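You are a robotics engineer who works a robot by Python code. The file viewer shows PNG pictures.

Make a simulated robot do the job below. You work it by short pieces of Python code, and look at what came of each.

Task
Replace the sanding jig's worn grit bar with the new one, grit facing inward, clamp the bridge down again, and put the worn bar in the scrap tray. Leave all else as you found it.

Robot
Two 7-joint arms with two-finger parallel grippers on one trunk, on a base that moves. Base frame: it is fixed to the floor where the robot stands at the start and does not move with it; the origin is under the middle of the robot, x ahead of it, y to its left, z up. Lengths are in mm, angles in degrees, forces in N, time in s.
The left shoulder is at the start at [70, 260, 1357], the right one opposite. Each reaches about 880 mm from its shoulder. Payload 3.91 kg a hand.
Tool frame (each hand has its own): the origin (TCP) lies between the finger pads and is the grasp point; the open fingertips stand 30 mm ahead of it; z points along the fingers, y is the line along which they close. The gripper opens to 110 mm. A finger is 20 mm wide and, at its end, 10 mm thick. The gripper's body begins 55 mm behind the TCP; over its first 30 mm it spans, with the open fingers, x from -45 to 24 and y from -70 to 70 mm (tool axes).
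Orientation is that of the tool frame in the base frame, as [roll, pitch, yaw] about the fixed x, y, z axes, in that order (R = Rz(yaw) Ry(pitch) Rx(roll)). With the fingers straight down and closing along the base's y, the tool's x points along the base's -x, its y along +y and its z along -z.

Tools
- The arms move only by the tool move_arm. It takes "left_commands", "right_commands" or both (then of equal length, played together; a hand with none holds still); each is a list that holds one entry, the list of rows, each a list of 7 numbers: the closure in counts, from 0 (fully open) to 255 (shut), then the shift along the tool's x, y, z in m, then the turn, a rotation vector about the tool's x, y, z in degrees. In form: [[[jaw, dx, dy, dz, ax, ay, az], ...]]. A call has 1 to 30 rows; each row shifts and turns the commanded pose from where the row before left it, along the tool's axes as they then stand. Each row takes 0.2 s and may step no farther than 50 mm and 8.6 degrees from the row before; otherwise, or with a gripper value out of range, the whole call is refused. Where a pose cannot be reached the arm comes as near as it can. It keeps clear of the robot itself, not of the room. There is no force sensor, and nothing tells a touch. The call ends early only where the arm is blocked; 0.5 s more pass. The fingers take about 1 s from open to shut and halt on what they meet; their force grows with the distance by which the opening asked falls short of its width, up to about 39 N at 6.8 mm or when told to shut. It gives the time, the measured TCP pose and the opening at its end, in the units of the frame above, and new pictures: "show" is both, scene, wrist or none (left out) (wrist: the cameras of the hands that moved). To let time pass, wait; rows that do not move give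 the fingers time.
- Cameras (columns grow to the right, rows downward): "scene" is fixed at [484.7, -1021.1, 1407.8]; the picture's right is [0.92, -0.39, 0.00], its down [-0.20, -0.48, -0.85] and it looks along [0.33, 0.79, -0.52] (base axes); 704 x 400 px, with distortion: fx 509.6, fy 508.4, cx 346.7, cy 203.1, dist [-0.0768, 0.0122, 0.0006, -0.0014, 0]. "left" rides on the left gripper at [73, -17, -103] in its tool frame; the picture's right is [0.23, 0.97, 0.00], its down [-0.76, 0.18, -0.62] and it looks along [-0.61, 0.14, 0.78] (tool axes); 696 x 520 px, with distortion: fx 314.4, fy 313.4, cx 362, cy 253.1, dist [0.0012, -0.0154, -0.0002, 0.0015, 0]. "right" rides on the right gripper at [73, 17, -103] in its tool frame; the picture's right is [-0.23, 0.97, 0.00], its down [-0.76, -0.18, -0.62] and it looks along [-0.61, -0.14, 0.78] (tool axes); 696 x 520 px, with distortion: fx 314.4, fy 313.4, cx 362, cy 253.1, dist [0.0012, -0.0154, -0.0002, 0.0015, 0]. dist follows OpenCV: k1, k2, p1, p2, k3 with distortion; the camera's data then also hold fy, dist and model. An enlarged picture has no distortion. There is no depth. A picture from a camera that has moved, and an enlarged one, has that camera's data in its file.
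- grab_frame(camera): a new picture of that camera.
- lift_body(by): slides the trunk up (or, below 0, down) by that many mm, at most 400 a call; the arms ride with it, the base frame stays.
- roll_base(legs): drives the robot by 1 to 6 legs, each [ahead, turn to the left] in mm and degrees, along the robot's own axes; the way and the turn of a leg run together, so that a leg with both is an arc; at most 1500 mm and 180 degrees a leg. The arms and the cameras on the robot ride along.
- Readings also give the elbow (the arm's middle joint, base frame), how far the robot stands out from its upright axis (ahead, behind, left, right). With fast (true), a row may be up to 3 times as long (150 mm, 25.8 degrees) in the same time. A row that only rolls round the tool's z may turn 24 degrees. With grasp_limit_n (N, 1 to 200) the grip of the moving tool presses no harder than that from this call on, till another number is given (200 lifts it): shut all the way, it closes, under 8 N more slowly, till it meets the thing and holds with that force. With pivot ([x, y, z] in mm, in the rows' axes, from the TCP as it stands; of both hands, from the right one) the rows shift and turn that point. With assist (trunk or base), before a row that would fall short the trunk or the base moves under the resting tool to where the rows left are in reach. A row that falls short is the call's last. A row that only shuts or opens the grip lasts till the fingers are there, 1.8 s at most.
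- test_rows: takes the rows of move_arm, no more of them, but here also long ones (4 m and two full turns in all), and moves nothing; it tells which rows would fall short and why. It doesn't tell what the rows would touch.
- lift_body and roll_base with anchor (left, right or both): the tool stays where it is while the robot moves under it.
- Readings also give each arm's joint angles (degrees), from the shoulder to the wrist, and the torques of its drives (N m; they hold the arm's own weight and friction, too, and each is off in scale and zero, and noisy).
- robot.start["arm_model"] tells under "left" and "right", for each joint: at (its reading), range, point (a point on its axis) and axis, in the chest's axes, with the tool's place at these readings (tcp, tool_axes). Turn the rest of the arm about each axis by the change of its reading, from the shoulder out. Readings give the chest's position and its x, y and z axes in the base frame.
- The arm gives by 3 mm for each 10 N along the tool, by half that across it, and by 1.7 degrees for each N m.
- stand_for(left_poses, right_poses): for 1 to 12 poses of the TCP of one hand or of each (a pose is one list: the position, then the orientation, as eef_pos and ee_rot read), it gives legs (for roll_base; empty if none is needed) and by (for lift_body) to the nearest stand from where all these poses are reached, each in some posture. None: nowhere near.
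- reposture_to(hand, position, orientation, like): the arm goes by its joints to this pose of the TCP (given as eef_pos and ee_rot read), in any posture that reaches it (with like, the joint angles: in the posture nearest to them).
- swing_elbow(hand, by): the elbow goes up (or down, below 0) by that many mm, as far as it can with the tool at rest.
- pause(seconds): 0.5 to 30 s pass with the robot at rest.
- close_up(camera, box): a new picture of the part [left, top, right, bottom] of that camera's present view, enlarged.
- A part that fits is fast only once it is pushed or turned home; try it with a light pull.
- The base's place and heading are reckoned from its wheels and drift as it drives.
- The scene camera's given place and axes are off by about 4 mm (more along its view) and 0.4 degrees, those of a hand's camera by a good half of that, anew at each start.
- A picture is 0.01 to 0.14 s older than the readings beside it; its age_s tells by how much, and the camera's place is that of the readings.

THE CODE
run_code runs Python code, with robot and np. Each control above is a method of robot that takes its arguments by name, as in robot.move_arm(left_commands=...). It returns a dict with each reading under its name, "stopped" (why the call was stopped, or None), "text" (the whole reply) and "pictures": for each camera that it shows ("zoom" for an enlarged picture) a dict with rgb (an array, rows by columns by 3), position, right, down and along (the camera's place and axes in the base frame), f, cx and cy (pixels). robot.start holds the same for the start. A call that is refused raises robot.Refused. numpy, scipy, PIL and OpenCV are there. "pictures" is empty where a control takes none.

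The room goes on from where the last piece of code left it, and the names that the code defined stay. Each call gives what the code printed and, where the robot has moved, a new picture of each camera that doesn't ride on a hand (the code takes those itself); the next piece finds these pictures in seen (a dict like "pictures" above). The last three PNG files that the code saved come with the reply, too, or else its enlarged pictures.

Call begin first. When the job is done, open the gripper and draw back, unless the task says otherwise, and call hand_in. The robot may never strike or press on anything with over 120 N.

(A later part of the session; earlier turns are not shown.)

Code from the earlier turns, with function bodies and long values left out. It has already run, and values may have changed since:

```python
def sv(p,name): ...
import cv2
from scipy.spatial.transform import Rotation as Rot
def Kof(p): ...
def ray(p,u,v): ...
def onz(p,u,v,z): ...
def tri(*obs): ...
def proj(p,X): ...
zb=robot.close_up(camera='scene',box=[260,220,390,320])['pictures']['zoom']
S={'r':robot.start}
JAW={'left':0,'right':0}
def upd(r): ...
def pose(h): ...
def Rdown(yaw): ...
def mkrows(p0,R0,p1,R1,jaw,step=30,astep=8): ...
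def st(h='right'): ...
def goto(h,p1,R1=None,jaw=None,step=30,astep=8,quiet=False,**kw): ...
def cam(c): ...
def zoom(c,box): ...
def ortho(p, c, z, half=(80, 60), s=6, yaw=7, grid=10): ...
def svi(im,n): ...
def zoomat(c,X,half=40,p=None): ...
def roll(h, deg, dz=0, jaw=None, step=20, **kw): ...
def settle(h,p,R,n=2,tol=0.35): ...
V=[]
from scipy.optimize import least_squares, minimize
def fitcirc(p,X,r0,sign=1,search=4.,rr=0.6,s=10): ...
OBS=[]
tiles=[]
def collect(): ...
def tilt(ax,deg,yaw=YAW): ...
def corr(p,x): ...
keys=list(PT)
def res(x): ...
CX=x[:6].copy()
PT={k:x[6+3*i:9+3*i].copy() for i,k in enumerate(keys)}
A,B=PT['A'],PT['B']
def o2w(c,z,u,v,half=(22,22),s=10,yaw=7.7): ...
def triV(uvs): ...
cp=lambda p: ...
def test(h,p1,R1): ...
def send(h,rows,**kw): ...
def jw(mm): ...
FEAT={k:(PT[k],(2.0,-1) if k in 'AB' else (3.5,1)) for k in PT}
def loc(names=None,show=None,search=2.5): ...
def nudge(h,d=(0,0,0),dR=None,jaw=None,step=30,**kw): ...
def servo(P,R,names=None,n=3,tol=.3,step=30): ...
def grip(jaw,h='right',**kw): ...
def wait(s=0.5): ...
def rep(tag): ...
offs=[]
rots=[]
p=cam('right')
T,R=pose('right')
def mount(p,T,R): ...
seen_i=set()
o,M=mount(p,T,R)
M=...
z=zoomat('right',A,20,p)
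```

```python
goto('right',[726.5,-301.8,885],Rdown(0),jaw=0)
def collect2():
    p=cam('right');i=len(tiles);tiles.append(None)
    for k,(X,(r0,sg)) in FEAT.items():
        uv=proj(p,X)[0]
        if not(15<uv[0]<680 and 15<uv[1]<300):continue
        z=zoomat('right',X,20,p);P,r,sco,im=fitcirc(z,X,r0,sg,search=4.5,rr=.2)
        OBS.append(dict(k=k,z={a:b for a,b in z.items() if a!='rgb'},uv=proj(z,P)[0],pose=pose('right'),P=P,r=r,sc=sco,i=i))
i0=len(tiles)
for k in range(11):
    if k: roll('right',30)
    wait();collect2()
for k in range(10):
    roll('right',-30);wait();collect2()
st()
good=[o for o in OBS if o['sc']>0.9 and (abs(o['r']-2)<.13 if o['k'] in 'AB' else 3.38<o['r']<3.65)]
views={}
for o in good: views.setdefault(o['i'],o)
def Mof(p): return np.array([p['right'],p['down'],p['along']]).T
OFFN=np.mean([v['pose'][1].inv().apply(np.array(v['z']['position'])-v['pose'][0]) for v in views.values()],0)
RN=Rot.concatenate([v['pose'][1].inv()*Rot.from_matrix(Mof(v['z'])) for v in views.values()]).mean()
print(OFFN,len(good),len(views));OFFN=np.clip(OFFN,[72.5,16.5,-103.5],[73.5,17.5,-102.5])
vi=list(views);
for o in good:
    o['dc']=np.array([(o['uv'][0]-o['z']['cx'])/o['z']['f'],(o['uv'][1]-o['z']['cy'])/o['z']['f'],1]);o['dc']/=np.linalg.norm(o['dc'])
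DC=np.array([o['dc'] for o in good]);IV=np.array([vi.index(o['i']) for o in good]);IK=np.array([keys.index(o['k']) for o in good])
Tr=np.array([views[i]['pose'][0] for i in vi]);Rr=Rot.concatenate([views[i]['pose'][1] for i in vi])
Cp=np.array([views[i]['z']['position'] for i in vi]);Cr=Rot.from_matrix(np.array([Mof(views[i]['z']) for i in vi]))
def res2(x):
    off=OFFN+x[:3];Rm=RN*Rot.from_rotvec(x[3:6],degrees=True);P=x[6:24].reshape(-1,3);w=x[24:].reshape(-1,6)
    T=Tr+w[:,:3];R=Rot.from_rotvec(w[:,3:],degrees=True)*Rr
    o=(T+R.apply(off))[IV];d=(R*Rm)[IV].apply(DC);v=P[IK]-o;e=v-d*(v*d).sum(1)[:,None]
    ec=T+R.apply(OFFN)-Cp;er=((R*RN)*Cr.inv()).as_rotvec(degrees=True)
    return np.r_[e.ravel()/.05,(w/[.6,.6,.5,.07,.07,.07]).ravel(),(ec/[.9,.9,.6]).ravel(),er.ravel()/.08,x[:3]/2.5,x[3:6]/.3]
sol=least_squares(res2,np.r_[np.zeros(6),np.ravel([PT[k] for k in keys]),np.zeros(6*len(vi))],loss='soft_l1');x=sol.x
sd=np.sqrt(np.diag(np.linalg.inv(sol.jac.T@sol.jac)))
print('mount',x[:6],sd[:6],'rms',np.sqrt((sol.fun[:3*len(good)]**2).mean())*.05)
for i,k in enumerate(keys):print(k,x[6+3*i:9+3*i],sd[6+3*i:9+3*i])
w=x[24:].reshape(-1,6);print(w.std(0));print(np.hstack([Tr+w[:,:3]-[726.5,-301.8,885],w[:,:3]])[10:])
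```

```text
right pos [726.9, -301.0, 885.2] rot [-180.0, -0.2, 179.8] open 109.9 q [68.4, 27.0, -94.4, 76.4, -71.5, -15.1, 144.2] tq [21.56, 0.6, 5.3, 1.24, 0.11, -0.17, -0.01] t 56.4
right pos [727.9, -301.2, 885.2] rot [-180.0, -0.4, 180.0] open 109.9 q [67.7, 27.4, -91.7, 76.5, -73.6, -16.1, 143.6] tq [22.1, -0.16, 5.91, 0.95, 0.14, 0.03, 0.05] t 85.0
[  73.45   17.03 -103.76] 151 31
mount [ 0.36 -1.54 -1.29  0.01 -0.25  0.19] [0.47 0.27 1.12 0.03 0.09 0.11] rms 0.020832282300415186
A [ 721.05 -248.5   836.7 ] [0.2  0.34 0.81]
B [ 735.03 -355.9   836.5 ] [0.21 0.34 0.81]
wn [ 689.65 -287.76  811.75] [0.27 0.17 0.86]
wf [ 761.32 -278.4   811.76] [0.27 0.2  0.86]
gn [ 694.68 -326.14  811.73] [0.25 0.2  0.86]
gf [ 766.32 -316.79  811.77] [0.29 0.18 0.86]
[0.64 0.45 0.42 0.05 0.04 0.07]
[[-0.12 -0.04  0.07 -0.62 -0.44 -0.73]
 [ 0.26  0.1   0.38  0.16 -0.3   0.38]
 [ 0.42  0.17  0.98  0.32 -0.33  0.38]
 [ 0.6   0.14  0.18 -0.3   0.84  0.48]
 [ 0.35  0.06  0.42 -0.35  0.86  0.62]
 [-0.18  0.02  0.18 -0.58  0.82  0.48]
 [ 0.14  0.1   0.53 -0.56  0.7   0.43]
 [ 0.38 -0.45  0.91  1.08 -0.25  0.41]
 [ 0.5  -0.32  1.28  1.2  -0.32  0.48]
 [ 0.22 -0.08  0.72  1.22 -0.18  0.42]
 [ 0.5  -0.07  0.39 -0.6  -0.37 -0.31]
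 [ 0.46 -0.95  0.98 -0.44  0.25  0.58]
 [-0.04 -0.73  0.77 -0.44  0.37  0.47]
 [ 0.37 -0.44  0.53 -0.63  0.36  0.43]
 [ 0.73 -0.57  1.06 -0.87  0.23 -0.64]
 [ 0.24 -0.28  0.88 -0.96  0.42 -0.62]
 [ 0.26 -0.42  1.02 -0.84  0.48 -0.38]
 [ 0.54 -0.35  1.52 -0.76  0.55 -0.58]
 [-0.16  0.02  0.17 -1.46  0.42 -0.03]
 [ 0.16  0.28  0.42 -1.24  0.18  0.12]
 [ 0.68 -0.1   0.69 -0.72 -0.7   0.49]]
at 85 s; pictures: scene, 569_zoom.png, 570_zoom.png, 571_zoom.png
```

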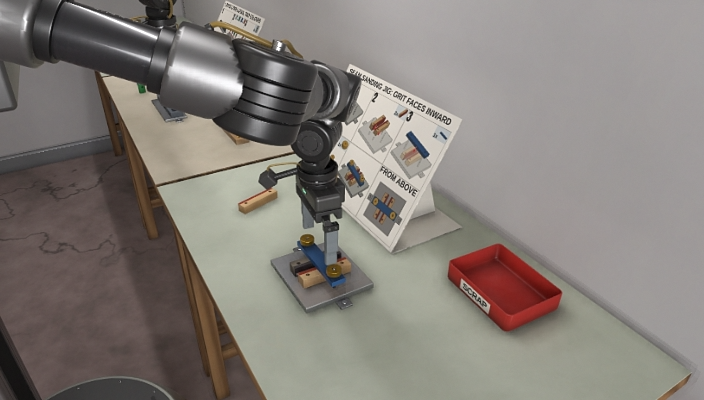

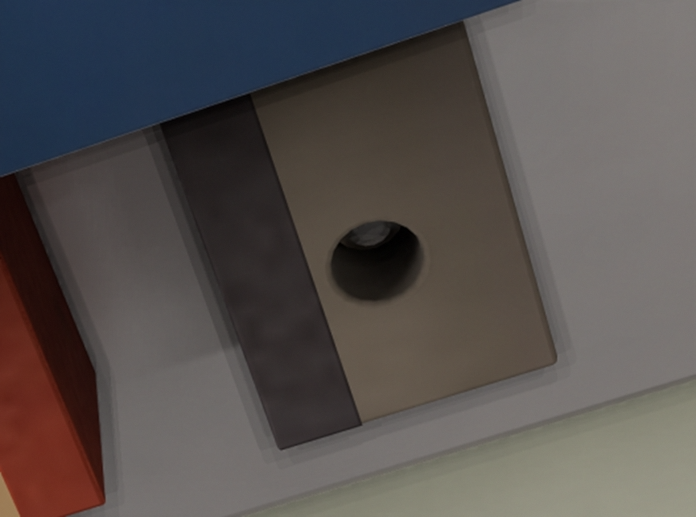

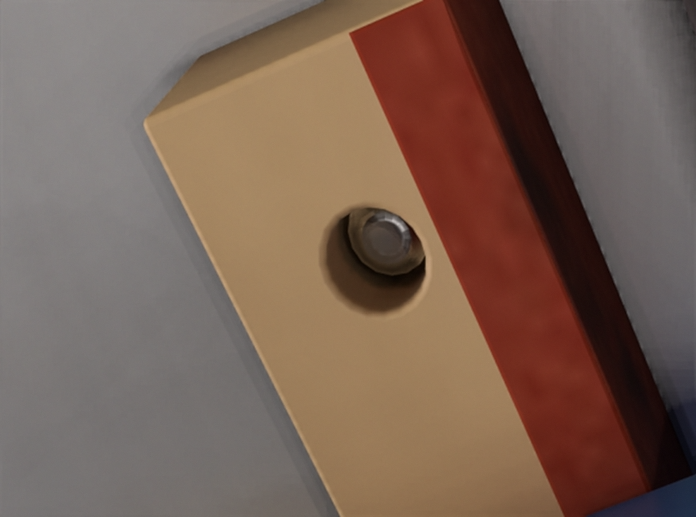

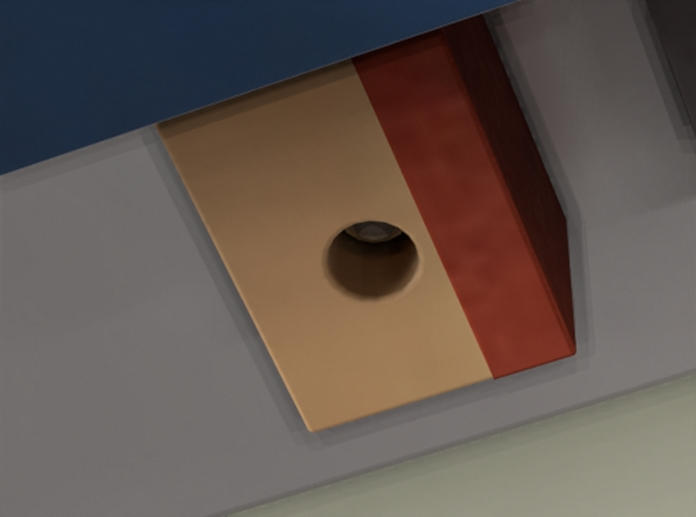

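```python
OFF=OFFN+x[:3];RM=RN*Rot.from_rotvec(x[3:6],degrees=True)
PT={k:x[6+3*i:9+3*i].copy() for i,k in enumerate(keys)};A,B=PT['A'],PT['B']
ex=(PT['wf']-PT['wn']+PT['gf']-PT['gn'])[:2];YAW=float(np.degrees(np.arctan2(ex[1],ex[0])));print(YAW)
FEAT={k:(PT[k],(2.02,-1) if k in 'AB' else (3.55,1)) for k in PT}
def setcam(p,T,R):
    q=dict(p);q['position']=T+R.apply(OFF);q['right'],q['down'],q['along']=(R*RM).as_matrix().T;return q
def fused(p):
    T,R=pose('right');R2=Rot.from_matrix(Mof(p))*RN.inv();Rf=Rot.concatenate([R,R2]).mean()
    T2=np.array(p['position'])-Rf.apply(OFFN)
    return .65*T+.35*T2,Rf
LAST={}
def loc(names=None,show=None,search=2.5):
    p0=cam('right');T,R=fused(p0);p=setcam(p0,T,R);obs=[];tl=[];used=[]
    for k in (names or FEAT):
        X,(r0,sg)=FEAT[k];uv=proj(p,X)[0]
        if not(12<uv[0]<684 and 12<uv[1]<310):continue
        z=setcam(zoomat('right',X,20,p),T,R);P,r,sc,im=fitcirc(z,X,r0,sg,search=search,rr=.2)
        ok=sc>0.9 and abs(r-r0)<0.15
        cv2.putText(im,'%s %.2f %s'%(k,sc,ok),(2,14),0,.5,(255,255,255),1);tl.append(im)
        if ok: obs.append((X,*ray(z,*proj(z,P)[0])));used.append(k)
    def f(w):
        out=[];dR=Rot.from_rotvec(w[3:],degrees=True)
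        for X,o,d in obs:
            o2=T+w[:3]+dR.apply(o-T);d2=dR.apply(d);out+=list(((X-o2)-d2*((X-o2)@d2))/.06)
        return np.r_[out,w[:3]/.6,w[3:]/.06]
    w=least_squares(f,np.zeros(6),loss='soft_l1').x
    if show and tl: svi(np.hstack(tl),show)
    T,R=T+w[:3],Rot.from_rotvec(w[3:],degrees=True)*R
    LAST.update(T=T,R=R,p=setcam(p0,T,R),used=used)
    return T,R,len(obs)
def zl(X,half=25): return setcam(zoomat('right',X,half,LAST['p']),LAST['T'],LAST['R'])
def servo(P,R,names=None,n=3,tol=.35,step=30,gain=.85,verbose=True):
    for i in range(n+1):
        wait();T,Rt,m=loc(names);e=np.array(P)-T;dR=R*Rt.inv()
        if verbose: print('  err',e,dR.as_rotvec(degrees=True),'feat',m)
        if i==n or (np.linalg.norm(e)<tol and np.degrees(dR.magnitude())<.2):break
        nudge('right',e*gain,dR**gain,step=step)
    return T,Rt
goto('right',[A[0],A[1],875],Rdown(0),jaw=jw(48))
servo([A[0],A[1],875],Rdown(0))
nudge('right',[0,0,-20.5],step=10)
servo([A[0],A[1],854.5],Rdown(0));st()
sv(cam('right'),'a.png');sv(zoom('scene',[280,210,360,290]),'b.png')
```

```text
7.440399252467383
right pos [720.7, -249.9, 876.4] rot [-179.8, 0.3, 179.9] open 48.5 q [67.6, 20.8, -93.4, 74.5, -73.2, -17.4, 148.3] tq [21.98, -0.6, 5.78, 2.04, 0.11, 0.0, -0.06] t 86.1
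  err [ 1.07  0.95 -0.98] [0.22 0.27 0.08] feat 5
  err [ 0.38 -0.09  0.17] [-0.01 -0.2   0.05] feat 5
  err [0.3  0.08 0.17] [-0.   -0.2   0.07] feat 5
  err [-0.75 -0.1   0.48] [-0.24  0.41  0.09] feat 5
  err [-0.83 -0.26  0.24] [-0.26  0.41  0.09] feat 5
  err [0.06 0.02 0.25] [-0.02 -0.21 -0.44] feat 5
  err [-0.18 -0.18  0.45] [ 0.01 -0.28  0.09] feat 5
  err [ 0.27  0.46 -0.58] [0.24 0.19 0.11] feat 5
right pos [721.3, -248.8, 855.0] rot [-179.8, 0.2, 179.9] open 48.5 q [65.7, 19.7, -93.9, 70.7, -70.7, -17.7, 145.3] tq [21.49, -0.87, 5.39, 1.15, 0.03, 0.0, 0.09] t 93.9
at 94 s; pictures: scene, a.png, b.png
```

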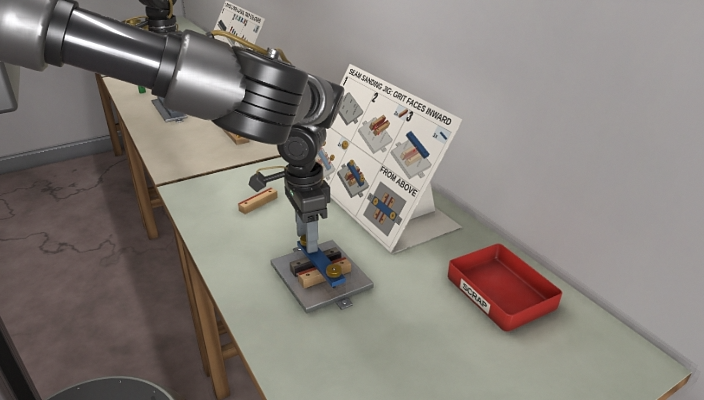

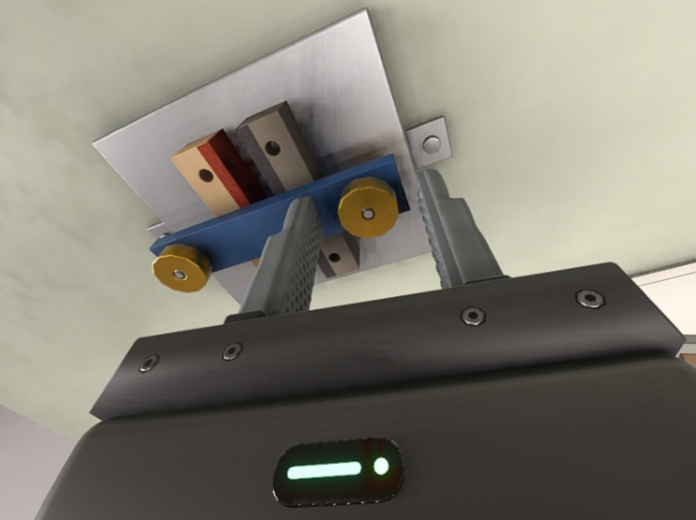

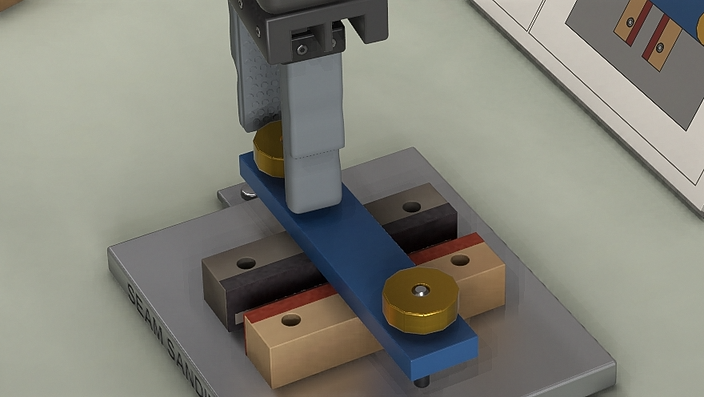

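```python
sobs=dict(A=(281,71),B=(387,191),wn=(248,171),wf=(380,126),gn=(284,216),gf=(418,168))
def fs(x): 
    q=corr(zb,x);return np.r_[np.ravel([proj(q,PT[k])[0]-v for k,v in sobs.items()])/.7,x[:3]/8,x[3:]/.6]
SX=least_squares(fs,np.zeros(6)).x;print(SX,fs(SX)[:12])
def zs(X,half=40): return corr(zoomat('scene',X,half,corr(cam('scene'),SX)),SX)
def mark(p,pts,col=(0,255,0)):
    im=p['rgb'].copy()
    for u,v in proj(p,np.array(pts)): cv2.drawMarker(im,(int(round(u)),int(round(v))),col,cv2.MARKER_CROSS,9,1)
    return im
T,R=LAST['T'],LAST['R']
tips=[T+R.apply([sx*10,sy*(24.2+t),30]) for sx in(-1,1) for sy in(-1,1) for t in (0,10)]
svi(mark(zs(A,35),tips+[A]),'a.png');svi(mark(zl(A,40),tips+[A]),'b.png')
```

```text
[-2.86 -0.65 -7.94 -0.09  0.03 -0.06] [ 0.48 -0.45 -0.11 -0.39 -0.17  0.56 -0.29 -0.03 -0.38  0.29  0.49  0.  ]
at 94 s; pictures: a.png, b.png
```

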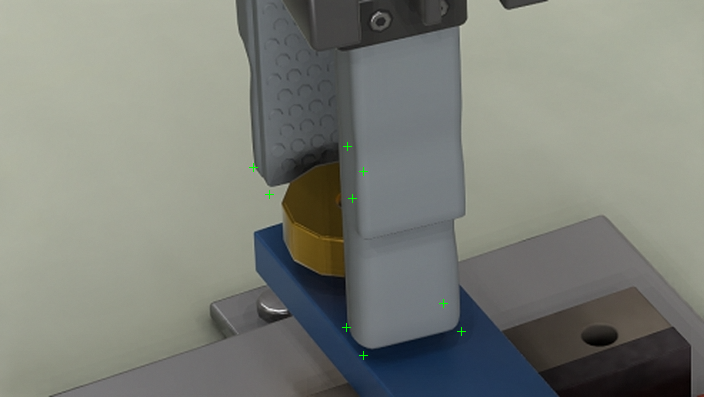

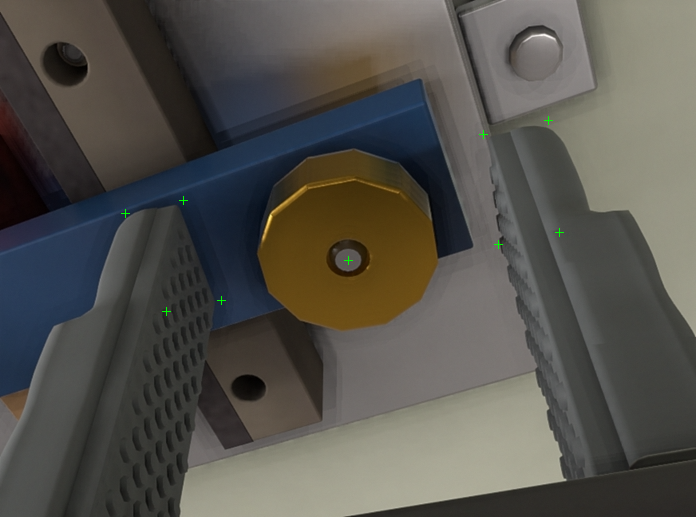

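```python
print(grip(255));st()
ims=[]
def snap(X=None,half=22,names=None):
    T,R,m=loc(names or [k for k in FEAT if k not in 'AB'])
    z=zl(X if X is not None else A,half)
    return z,T,R,m
z,T,R,m=snap();ims.append(z['rgb']);print(T,m)
for d in (10,20,30):
    roll('right',d,step=5);st();z,T,R,m=snap();ims.append(z['rgb']);print(T,m)
svi(np.vstack([np.hstack(ims[:2]),np.hstack(ims[2:])]),'a.png')
```

```text
26.1
right pos [721.7, -248.6, 854.8] rot [-179.8, 0.2, 179.9] open 26.1 q [65.7, 19.6, -93.9, 70.5, -70.6, -17.6, 145.2] tq [22.89, -0.37, 5.1, 0.52, -0.35, -0.27, 0.14] t 94.7
[ 720.97 -248.37  854.63] 2
right pos [721.7, -248.6, 854.8] rot [-179.8, 0.3, -170.3] open 26.1 q [66.5, 19.5, -95.6, 70.9, -69.7, -16.7, 136.1] tq [22.68, -0.96, 4.96, 1.45, 0.25, -0.11, -0.07] t 95.5
[ 720.74 -248.36  855.  ] 3
right pos [721.7, -248.7, 854.8] rot [-179.9, 0.2, -150.1] open 26.1 q [68.9, 19.3, -100.8, 72.0, -66.7, -13.7, 118.3] tq [23.26, -0.91, 5.38, 1.5, 0.3, -0.19, -0.13] t 96.7
[ 720.91 -248.44  854.89] 3
right pos [721.8, -248.8, 854.9] rot [-179.8, 0.2, -120.1] open 26.1 q [71.3, 18.8, -106.2, 73.0, -63.5, -10.8, 90.7] tq [23.37, -1.63, 5.04, 1.02, 0.29, 0.02, -0.06] t 98.2
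[ 721.05 -248.43  854.67] 3
at 98 s; pictures: scene, a.png
```

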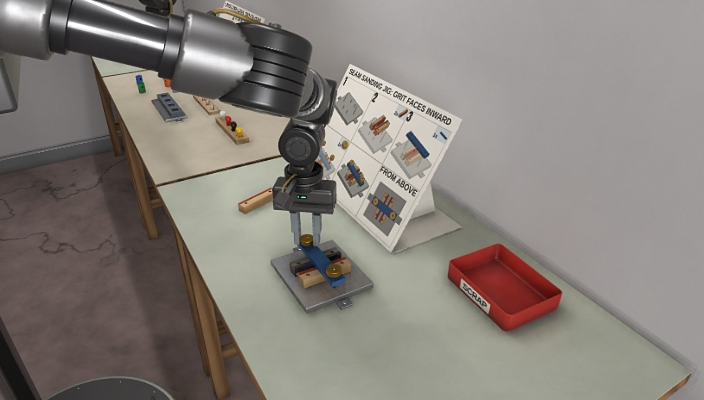

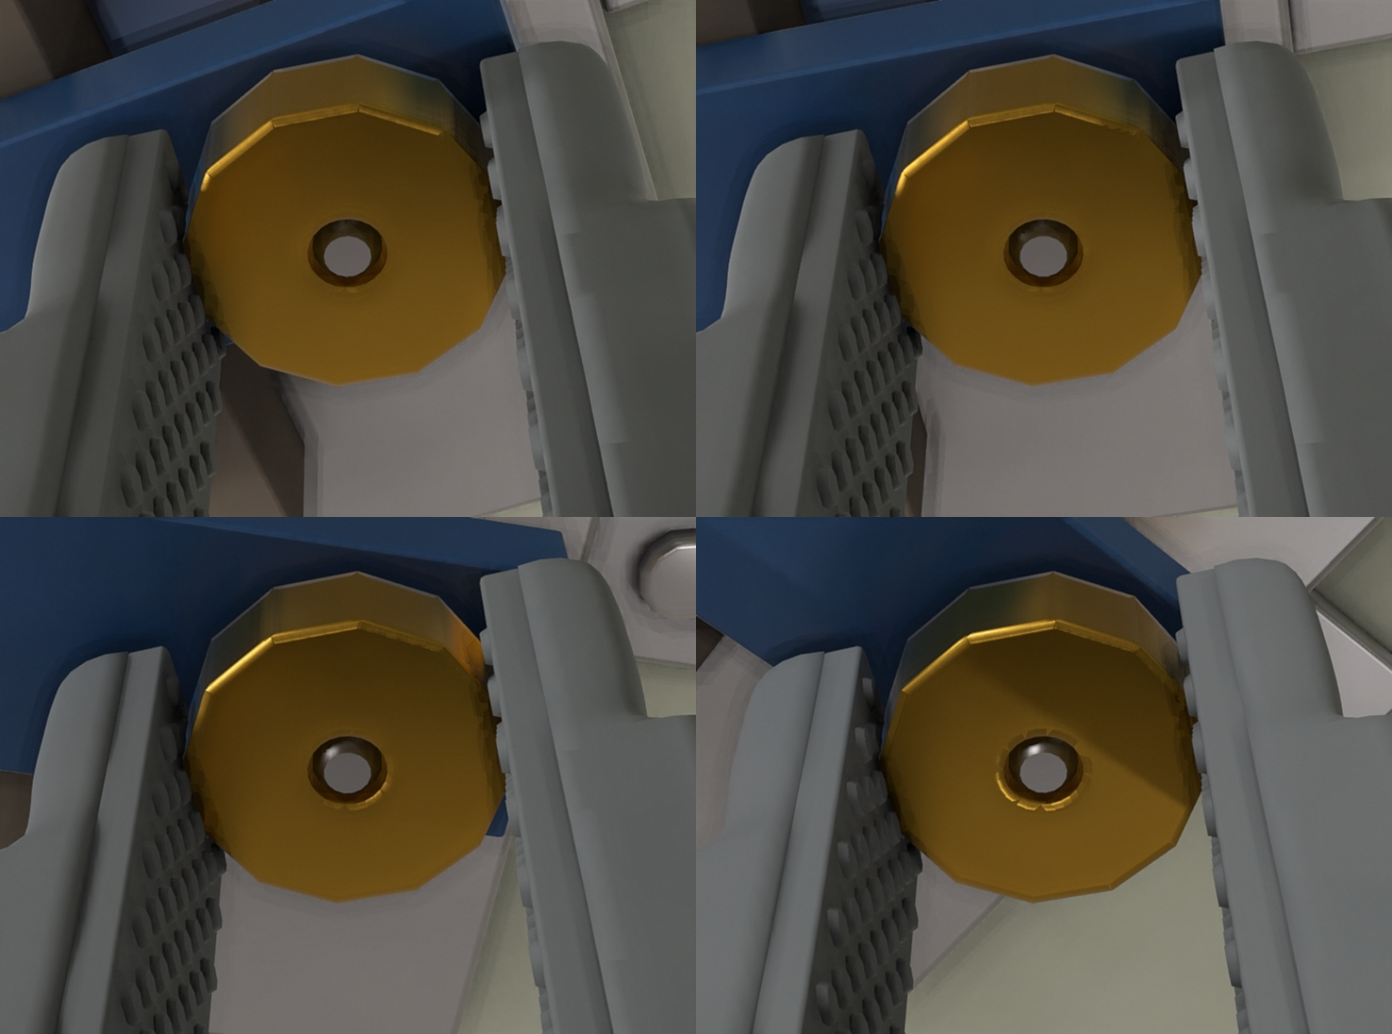

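```python
ims=[]
for d in (60,60,60,60):
    roll('right',d,step=12);wait();st();z,T,R,m=snap();ims.append(z['rgb']);print(T,m)
svi(np.vstack([np.hstack(ims[:2]),np.hstack(ims[2:])]),'a.png')
grip(jw(42));wait();z,T,R,m=snap();print('released',T,m);sv(zs(A,25),'b.png');sv(z,'c.png')
```

```text
right pos [721.9, -248.8, 855.0] rot [-179.9, -0.1, -60.1] open 26.1 q [77.2, 16.4, -119.5, 75.0, -54.9, -4.0, 37.2] tq [23.23, -0.93, 5.29, -0.67, 0.15, -0.04, 0.1] t 100.1
[ 720.92 -248.43  855.11] 2
right pos [722.0, -248.6, 855.2] rot [-180.0, -0.3, 0.0] open 26.1 q [79.3, 15.0, -124.8, 75.7, -51.2, -1.7, -20.1] tq [22.97, -1.09, 4.61, -1.54, 0.33, -0.18, 0.04] t 102.0
[ 720.99 -248.56  855.23] 4
right pos [721.7, -248.6, 855.0] rot [179.9, -0.2, 59.9] open 26.1 q [78.6, 15.5, -123.3, 75.5, -52.1, -2.3, -80.9] tq [23.43, -1.6, 4.34, -0.64, 0.18, -0.1, 0.07] t 103.9
[ 721.06 -248.51  855.39] 3
right pos [721.6, -248.6, 855.1] rot [179.9, 0.0, 119.8] open 26.1 q [79.6, 14.7, -125.8, 75.8, -50.3, -1.2, -139.6] tq [23.44, -1.29, 4.5, -0.94, 0.13, -0.05, 0.06] t 105.9
[ 721.37 -248.84  855.04] 0
released [ 721.53 -248.59  854.85] 1
at 107 s; pictures: scene, a.png, b.png, c.png
```

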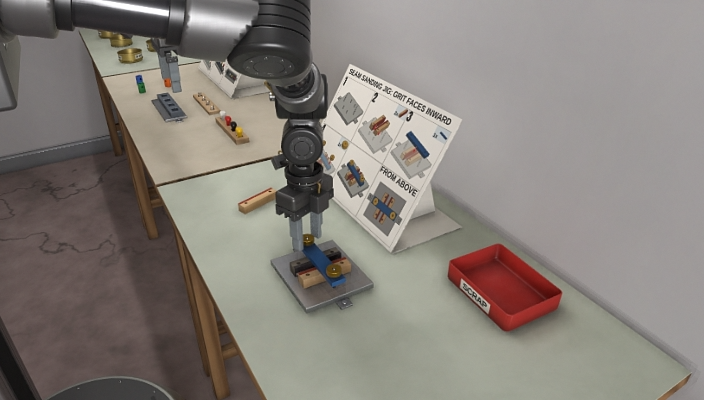

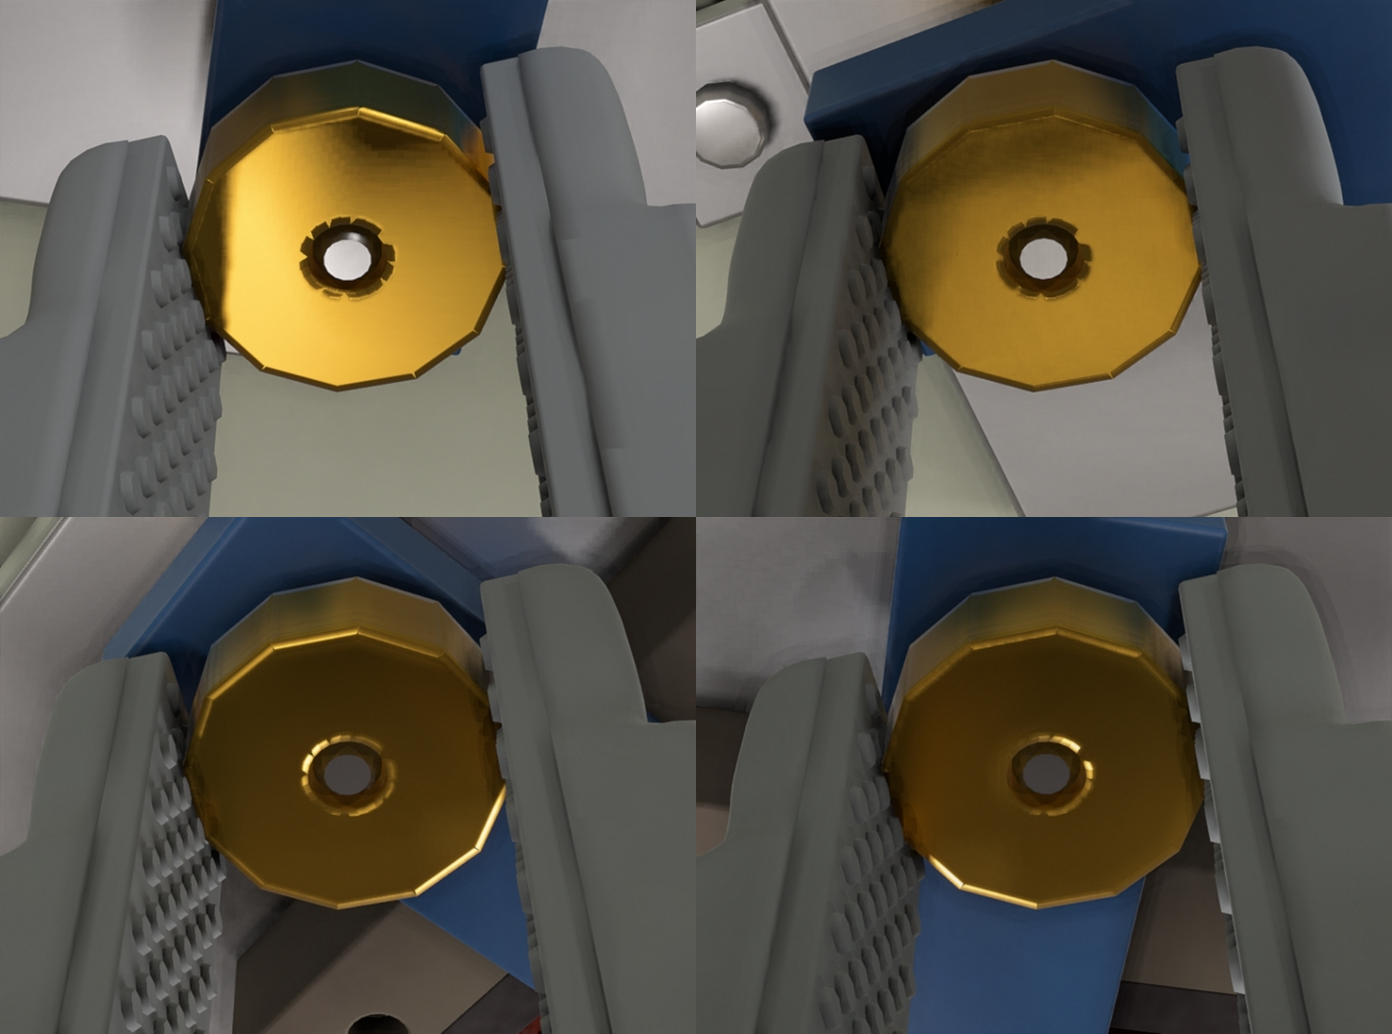

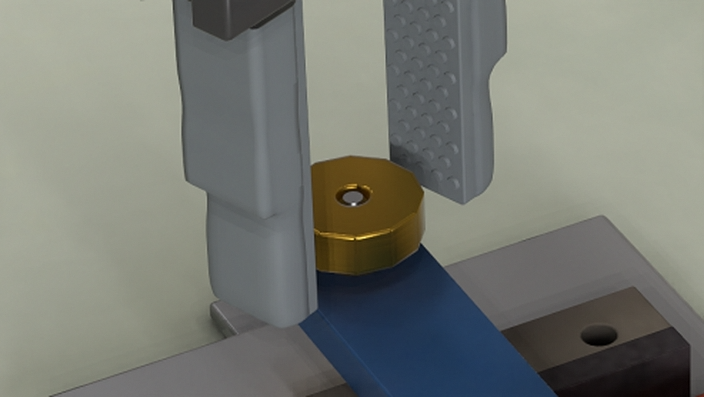

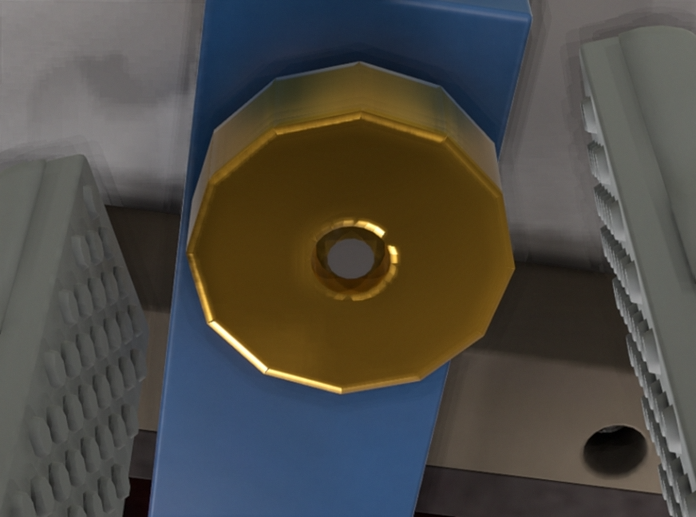

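```python
from scipy.ndimage import distance_transform_edt, label, binary_fill_holes
def brass(rgb):
    f=rgb.astype(float)+4;r,g,b=f[...,0],f[...,1],f[...,2]
    m=(b<0.42*r)&(g>0.5*r)&(g<0.98*r)
    m=cv2.morphologyEx(m.astype('u1'),cv2.MORPH_CLOSE,np.ones((7,7),'u1'))
    l,n=label(m);k=np.argmax(np.bincount(l.ravel())[1:])+1
    return binary_fill_holes(l==k)
NR,NH=13.9,10.0
def nutpts(c,zt,a,Rn=None,h=None):
    Rn=Rn or NR;h=h or NH;t=np.radians(a+30*np.arange(12))
    return np.vstack([np.c_[c[0]+Rn*np.cos(t),c[1]+Rn*np.sin(t),np.full(12,z)] for z in (zt,zt-h)])
def fitnut(z,c,zt,free='za',draw=None):
    m=brass(z['rgb']);cs=max(cv2.findContours(m.astype('u1'),cv2.RETR_EXTERNAL,cv2.CHAIN_APPROX_NONE)[0],key=len)[:,0].astype(float)[::3]
    def unpack(x):
        d=dict(z=zt,a=15,x=c[0],y=c[1],R=NR,h=NH);d.update(zip(free,x));return d
    def hull(d):
        uv=proj(z,nutpts([d['x'],d['y']],d['z'],d['a'],d['R'],d['h']));return uv[cv2.convexHull(uv.astype('f4'),returnPoints=False)[:,0]]
    def f(x):
        H=hull(unpack(x));E=np.roll(H,-1,0)-H;N=np.c_[E[:,1],-E[:,0]];N/=np.linalg.norm(N,axis=1)[:,None]
        N*=np.sign(((H-H.mean(0))*N).sum(1))[:,None]
        return ((cs[:,None]-H[None])*N[None]).sum(2).max(1)
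    best=None
    for a0 in (0,10,20):
        d=unpack([]);d['a']=a0
        s=least_squares(f,[d[k] for k in free],loss='soft_l1',f_scale=2);s=least_squares(f,s.x,loss='cauchy',f_scale=1)
        if best is None or s.cost<best.cost:best=s
    d=unpack(best.x);d['a']%=30;d['med']=np.median(abs(best.fun))
    if draw:
        im=z['rgb'].copy();cv2.polylines(im,[(hull(d)*16).astype('i4')],True,(0,255,0),1,cv2.LINE_AA,4);svi(im,draw)
    return {k:round(float(v),2) for k,v in d.items()}
HOLES=['wn','wf','gn','gf']
roll('right',-300,step=20);wait();st()
T,R,m=loc(HOLES+['B']);print(T,m)
print('B',fitnut(zl(B,24),B,835.5,'zaRh',draw='b.png'))
print('A',fitnut(zl(A,24),A,836.5,'zaRh',draw='a.png'))
print('A0',fitnut(corr(V[0]['z'],CX),[719.75,-248.91],836,'zaRh'))
```

```text
right pos [721.5, -248.5, 855.4] rot [-179.8, 0.1, 179.9] open 42.2 q [61.2, 19.5, -84.1, 68.5, -75.4, -23.7, 141.0] tq [22.68, 0.0, 5.03, 1.89, 0.05, -0.05, -0.02] t 111.0
[ 721.19 -247.93  854.65] 4
B {'z': 835.93, 'a': 14.16, 'x': 735.03, 'y': -355.9, 'R': 13.47, 'h': 8.98, 'med': 1.33}
A {'z': 836.69, 'a': 13.26, 'x': 721.05, 'y': -248.5, 'R': 13.97, 'h': 0.49, 'med': 0.61}
A0 {'z': 835.67, 'a': 12.64, 'x': 719.75, 'y': -248.91, 'R': 13.94, 'h': -0.0, 'med': 1.08}
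at 111 s; pictures: scene, b.png, a.png
```

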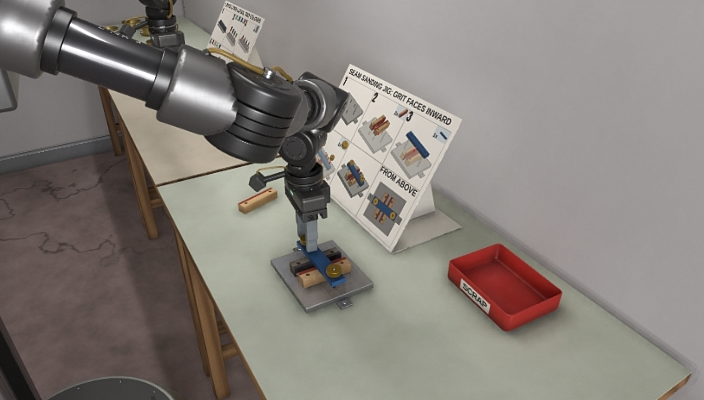

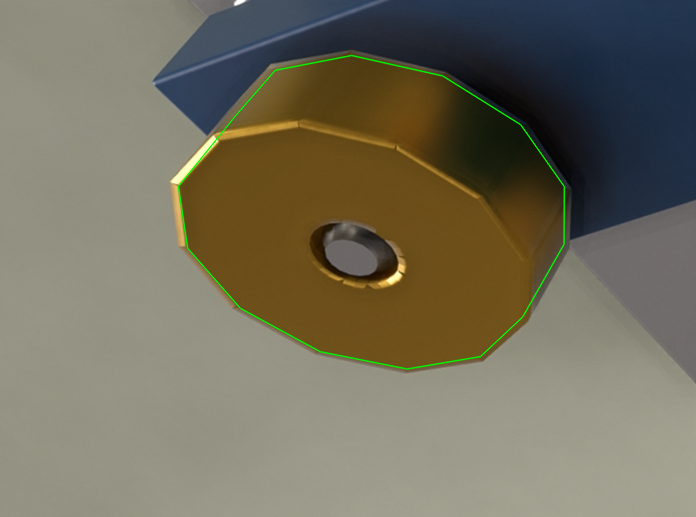

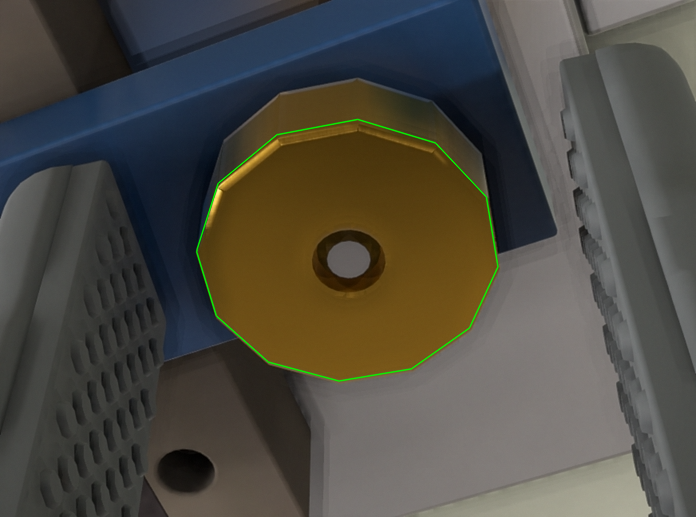

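```python
NR=13.95
def fitnut(z,c,zt,free='za',draw=None,lower=True):
    m=brass(z['rgb']);cs=max(cv2.findContours(m.astype('u1'),cv2.RETR_EXTERNAL,cv2.CHAIN_APPROX_NONE)[0],key=len)[:,0].astype(float)[::2]
    vmax=cs[:,1].max();wd=np.ptp(cs[:,0])
    if lower: cs=cs[cs[:,1]>vmax-0.5*wd]
    def unpack(x):
        d=dict(z=zt,a=15,x=c[0],y=c[1],R=NR,h=NH);d.update(zip(free,x));return d
    def hull(d):
        uv=proj(z,nutpts([d['x'],d['y']],d['z'],d['a'],d['R'],d['h']));return uv[cv2.convexHull(uv.astype('f4'),returnPoints=False)[:,0]]
    def f(x):
        H=hull(unpack(x));E=np.roll(H,-1,0)-H;N=np.c_[E[:,1],-E[:,0]];N/=np.linalg.norm(N,axis=1)[:,None]
        N*=np.sign(((H-H.mean(0))*N).sum(1))[:,None]
        return ((cs[:,None]-H[None])*N[None]).sum(2).max(1)
    best=None
    for a0 in (0,10,20):
        d=unpack([]);d['a']=a0
        s=least_squares(f,[d[k] for k in free],loss='soft_l1',f_scale=2);s=least_squares(f,s.x,loss='cauchy',f_scale=1)
        if best is None or s.cost<best.cost:best=s
    d=unpack(best.x);d['a']%=30;d['med']=np.median(abs(best.fun))
    if draw:
        im=z['rgb'].copy();cv2.polylines(im,[(hull(d)*16).astype('i4')],True,(0,255,0),1,cv2.LINE_AA,4);svi(im,draw)
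    return {k:round(float(v),2) for k,v in d.items()}
def gauge(c,zt,draw='a.png',names=None):
    T,R,m=loc(names or HOLES);d=fitnut(zl([c[0],c[1],zt],24),c,zt,draw=draw);return d,T,R,m
def yawof(R): return (R*Rdown(0).inv()).as_rotvec(degrees=True)[2]
turned={'A':300,'B':0};LOG={'A':[],'B':[]};PITCH=1.2
def unscrew(k,zt,n):
    c=PT[k]
    for i in range(n):
        d,T,R,m=gauge(c,zt);zt=d['z'];LOG[k].append((turned[k],zt,d['a']))
        e=np.array([c[0],c[1],zt+19.2])-T
        print(k,'turned',turned[k],'nut',d['z'],d['a'],d['med'],'feat',m,'err',e,'yaw',round(yawof(R),1))
        if np.linalg.norm(e)>.7: nudge('right',e*.8)
        o=grip(255)
        roll('right',300,dz=PITCH*300/360,step=15);turned[k]+=300
        print('   open',o,S['r']['right_opening'],S['r']['right_eef_pos'],S['r']['right_joint angles'][6])
        grip(jw(42));roll('right',-300,step=22);wait();zt+=PITCH*300/360
    d,T,R,m=gauge(c,zt);print(k,'turned',turned[k],'nut',d['z'],d['a'],d['med'],'feat',m);return d['z']
zA=unscrew('A',836.7,3);sv(zs(A,25),'b.png')
```

```text
A turned 300 nut 836.67 13.24 0.45 feat 3 err [-0.16 -0.55  1.3 ] yaw -0.1
   open 26.1 26.1 [721.7, -250.0, 856.8] -139.3
A turned 600 nut 837.55 13.97 0.41 feat 3 err [ 0.03  0.49 -1.27] yaw -0.2
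   open 26.3 26.3 [721.5, -248.8, 858.6] -139.8
A turned 900 nut 838.29 14.28 0.33 feat 3 err [-0.11 -0.06 -1.34] yaw -0.1
   open 26.0 26.0 [721.6, -247.9, 858.2] -139.4
A turned 1200 nut 839.09 14.75 0.55 feat 3
at 144 s; pictures: scene, a.png, b.png
```

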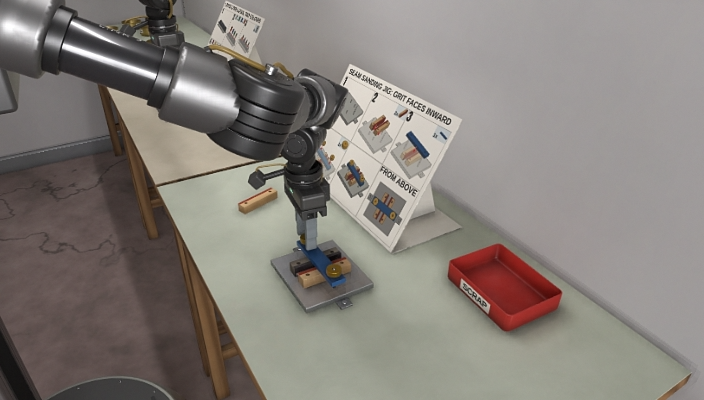

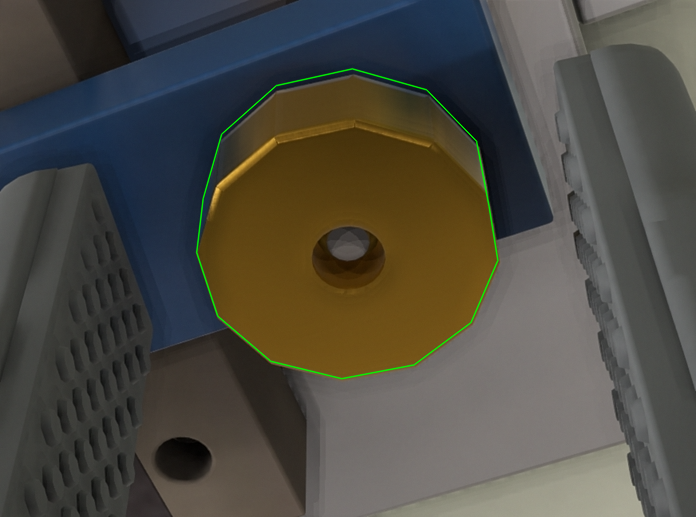

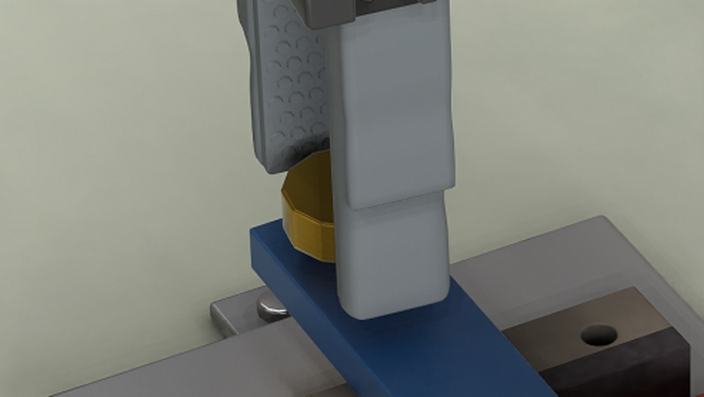

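```python
PITCH=1.0
def zf():
    return fused(cam('right'))[0][2]
def pulltest(d=2.5):
    z0=zf();nudge('right',[0,0,d]);wait();z1=zf();return z1-z0
def unscrew(k,zt,n,test_from=0):
    c=PT[k]
    for i in range(n):
        d,T,R,m=gauge(c,zt);zt=d['z'];LOG[k].append((turned[k],zt,d['a']))
        e=np.array([c[0],c[1],zt+19.2])-T
        s='%s turned %d nut %.2f a %.1f med %.2f feat %d err %s yaw %.1f'%(k,turned[k],d['z'],d['a'],d['med'],m,e,yawof(R))
        if d['med']>1.5 or np.linalg.norm(e)>4: print(s,'ODD');return zt,'odd'
        if np.linalg.norm(e[:2])>.6 or abs(e[2])>1: nudge('right',e*.7)
        o=grip(255)
        S['bad']=False
        roll('right',300,dz=PITCH*300/360,step=15);turned[k]+=300;zt+=PITCH*300/360
        if S['bad']: return zt,'bad'
        up=0
        if zt>test_from:
            up=pulltest()
            if up>1.6: print(s,'pull',up,'FREE?');return zt,'free'
            nudge('right',[0,0,-2.5])
        print(s,'open',o,S['r']['right_opening'],'pull %.2f'%up,S['r']['right_joint angles'][6])
        grip(jw(42));roll('right',-300,step=22);wait()
    return zt,'on'
zA,state=unscrew('A',zA,6);print(zA,state);sv(zs(A,25),'b.png')
```

```text
A turned 1200 nut 839.09 a 14.7 med 0.56 feat 3 err [ 0.92  0.14 -1.6 ] yaw -0.2 pull 1.7419882587814755 FREE?
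839.9233333333334 free
at 152 s; pictures: scene, a.png, b.png
```

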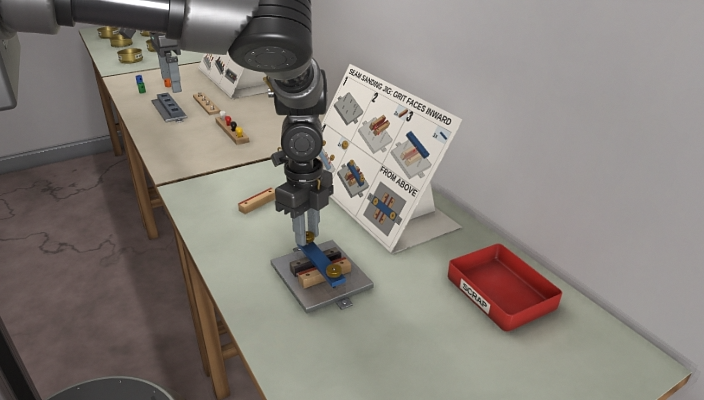

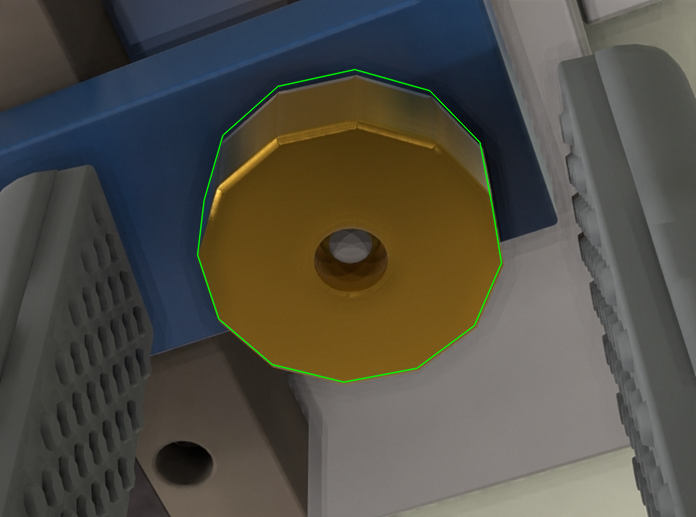

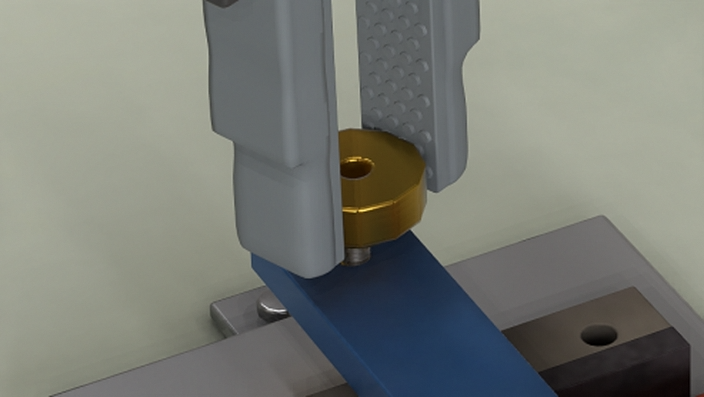

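```python
z=zs(A,25)
print([ (zz,proj(z,[A[0],A[1],zz])[0]) for zz in (836.67,840,843,846)])
i1=z['rgb'];w1=zoom('right',[310,160,430,250])['rgb']
print(pulltest(3));st()
i2=zs(A,25)['rgb'];w2=zoom('right',[310,160,430,250])['rgb']
svi(np.hstack([i1,i2]),'a.png');svi(np.hstack([w1,w2]),'b.png')
```

```text
[(836.67, array([352.13, 197.73])), (840, array([351.46, 183.89])), (843, array([350.86, 171.38])), (846, array([350.25, 158.84]))]
4.022542892362026
right pos [722.4, -247.2, 866.4] rot [179.7, 0.2, 119.9] open 26.5 q [81.2, 14.7, -127.2, 77.5, -49.7, -0.8, -137.9] tq [23.65, -0.97, 4.36, -1.25, 0.28, -0.12, 0.0] t 152.5
at 153 s; pictures: scene, a.png, b.png
```

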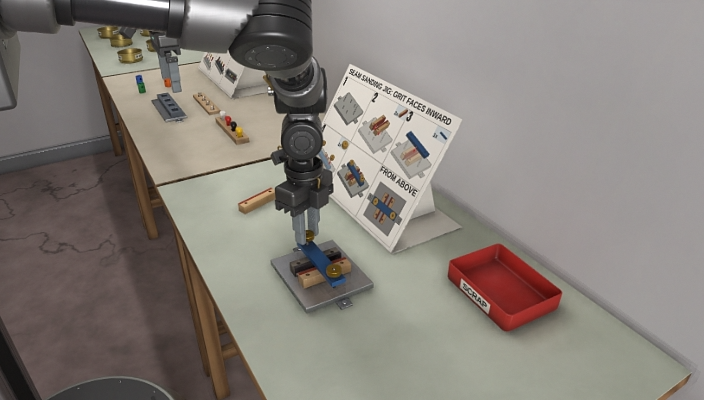

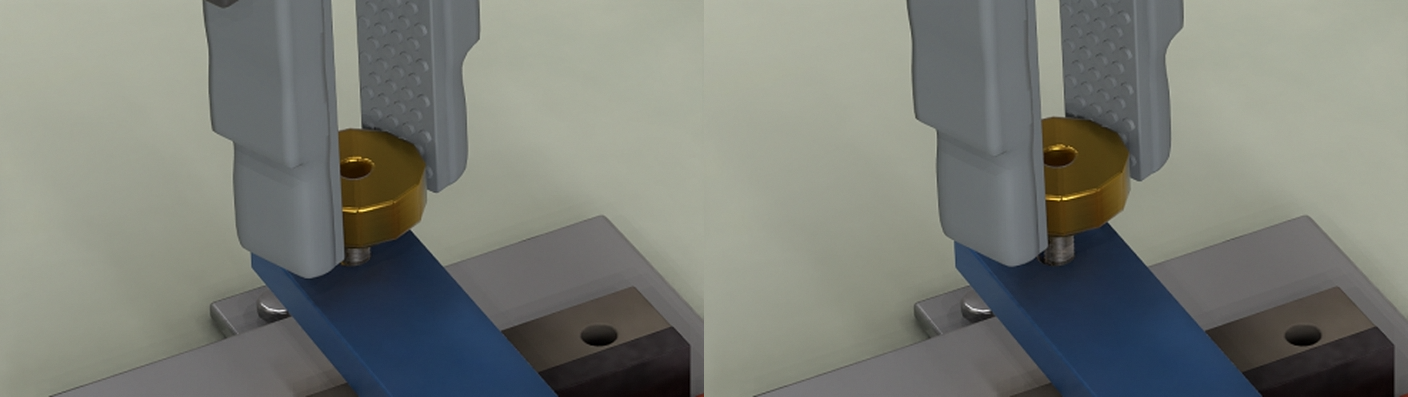

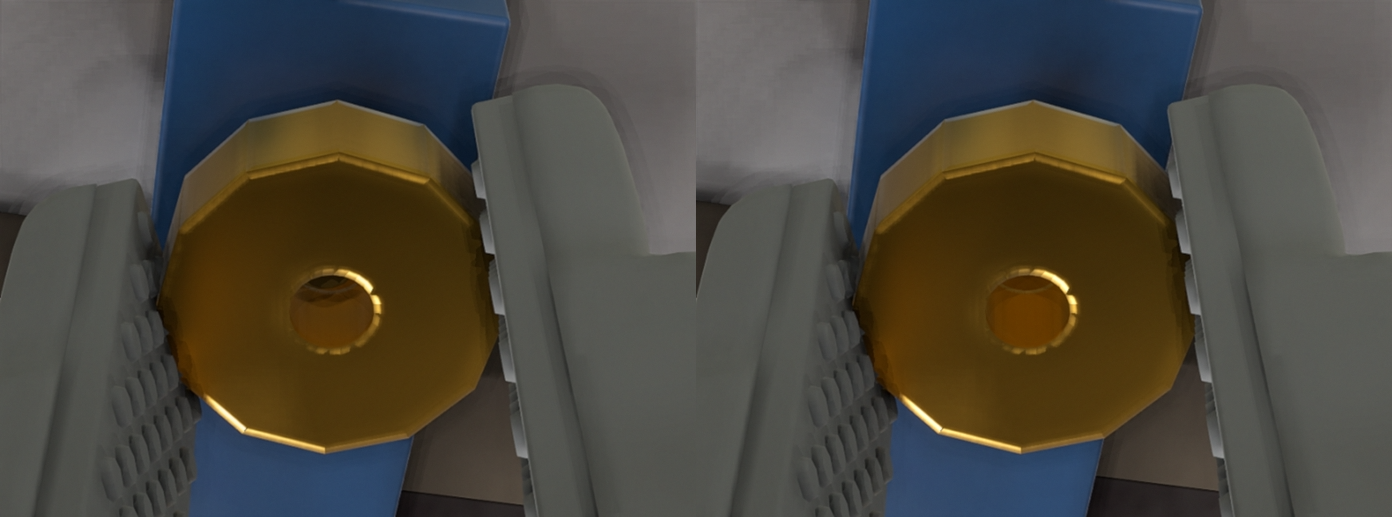

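```python
nudge('right',[0,0,12],step=3);nudge('right',[0,0,25],step=10)
sv(zs(A,35),'a.png')
roll('right',-300,step=20)
goto('right',[690,-90,905],Rdown(0));wait()
def view():
    p=cam('right');T,R=fused(p);LAST.update(T=T,R=R,p=setcam(p,T,R));return LAST['p']
n1=view();zn1=zl([688,-5,801],60);sv(zn1,'b.png')
goto('right',[660,-40,880],Rdown(10));wait()
n2=view();sv(n2,'c.png')
```

```text
right pos [690.6, -89.8, 906.3] rot [179.9, -0.2, 179.9] open 26.5 q [71.5, -0.6, -96.4, 64.4, -76.4, -13.7, 160.9] tq [22.61, -3.7, 5.77, 0.97, 0.12, -0.05, -0.01] t 160.8
right pos [658.7, -38.9, 879.5] rot [180.0, 0.2, -170.0] open 26.5 q [69.8, -8.3, -101.2, 59.5, -72.6, -13.3, 154.2] tq [21.95, -4.68, 5.59, 1.08, 0.08, -0.07, -0.01] t 162.4
at 163 s; pictures: scene, a.png, b.png, c.png
```

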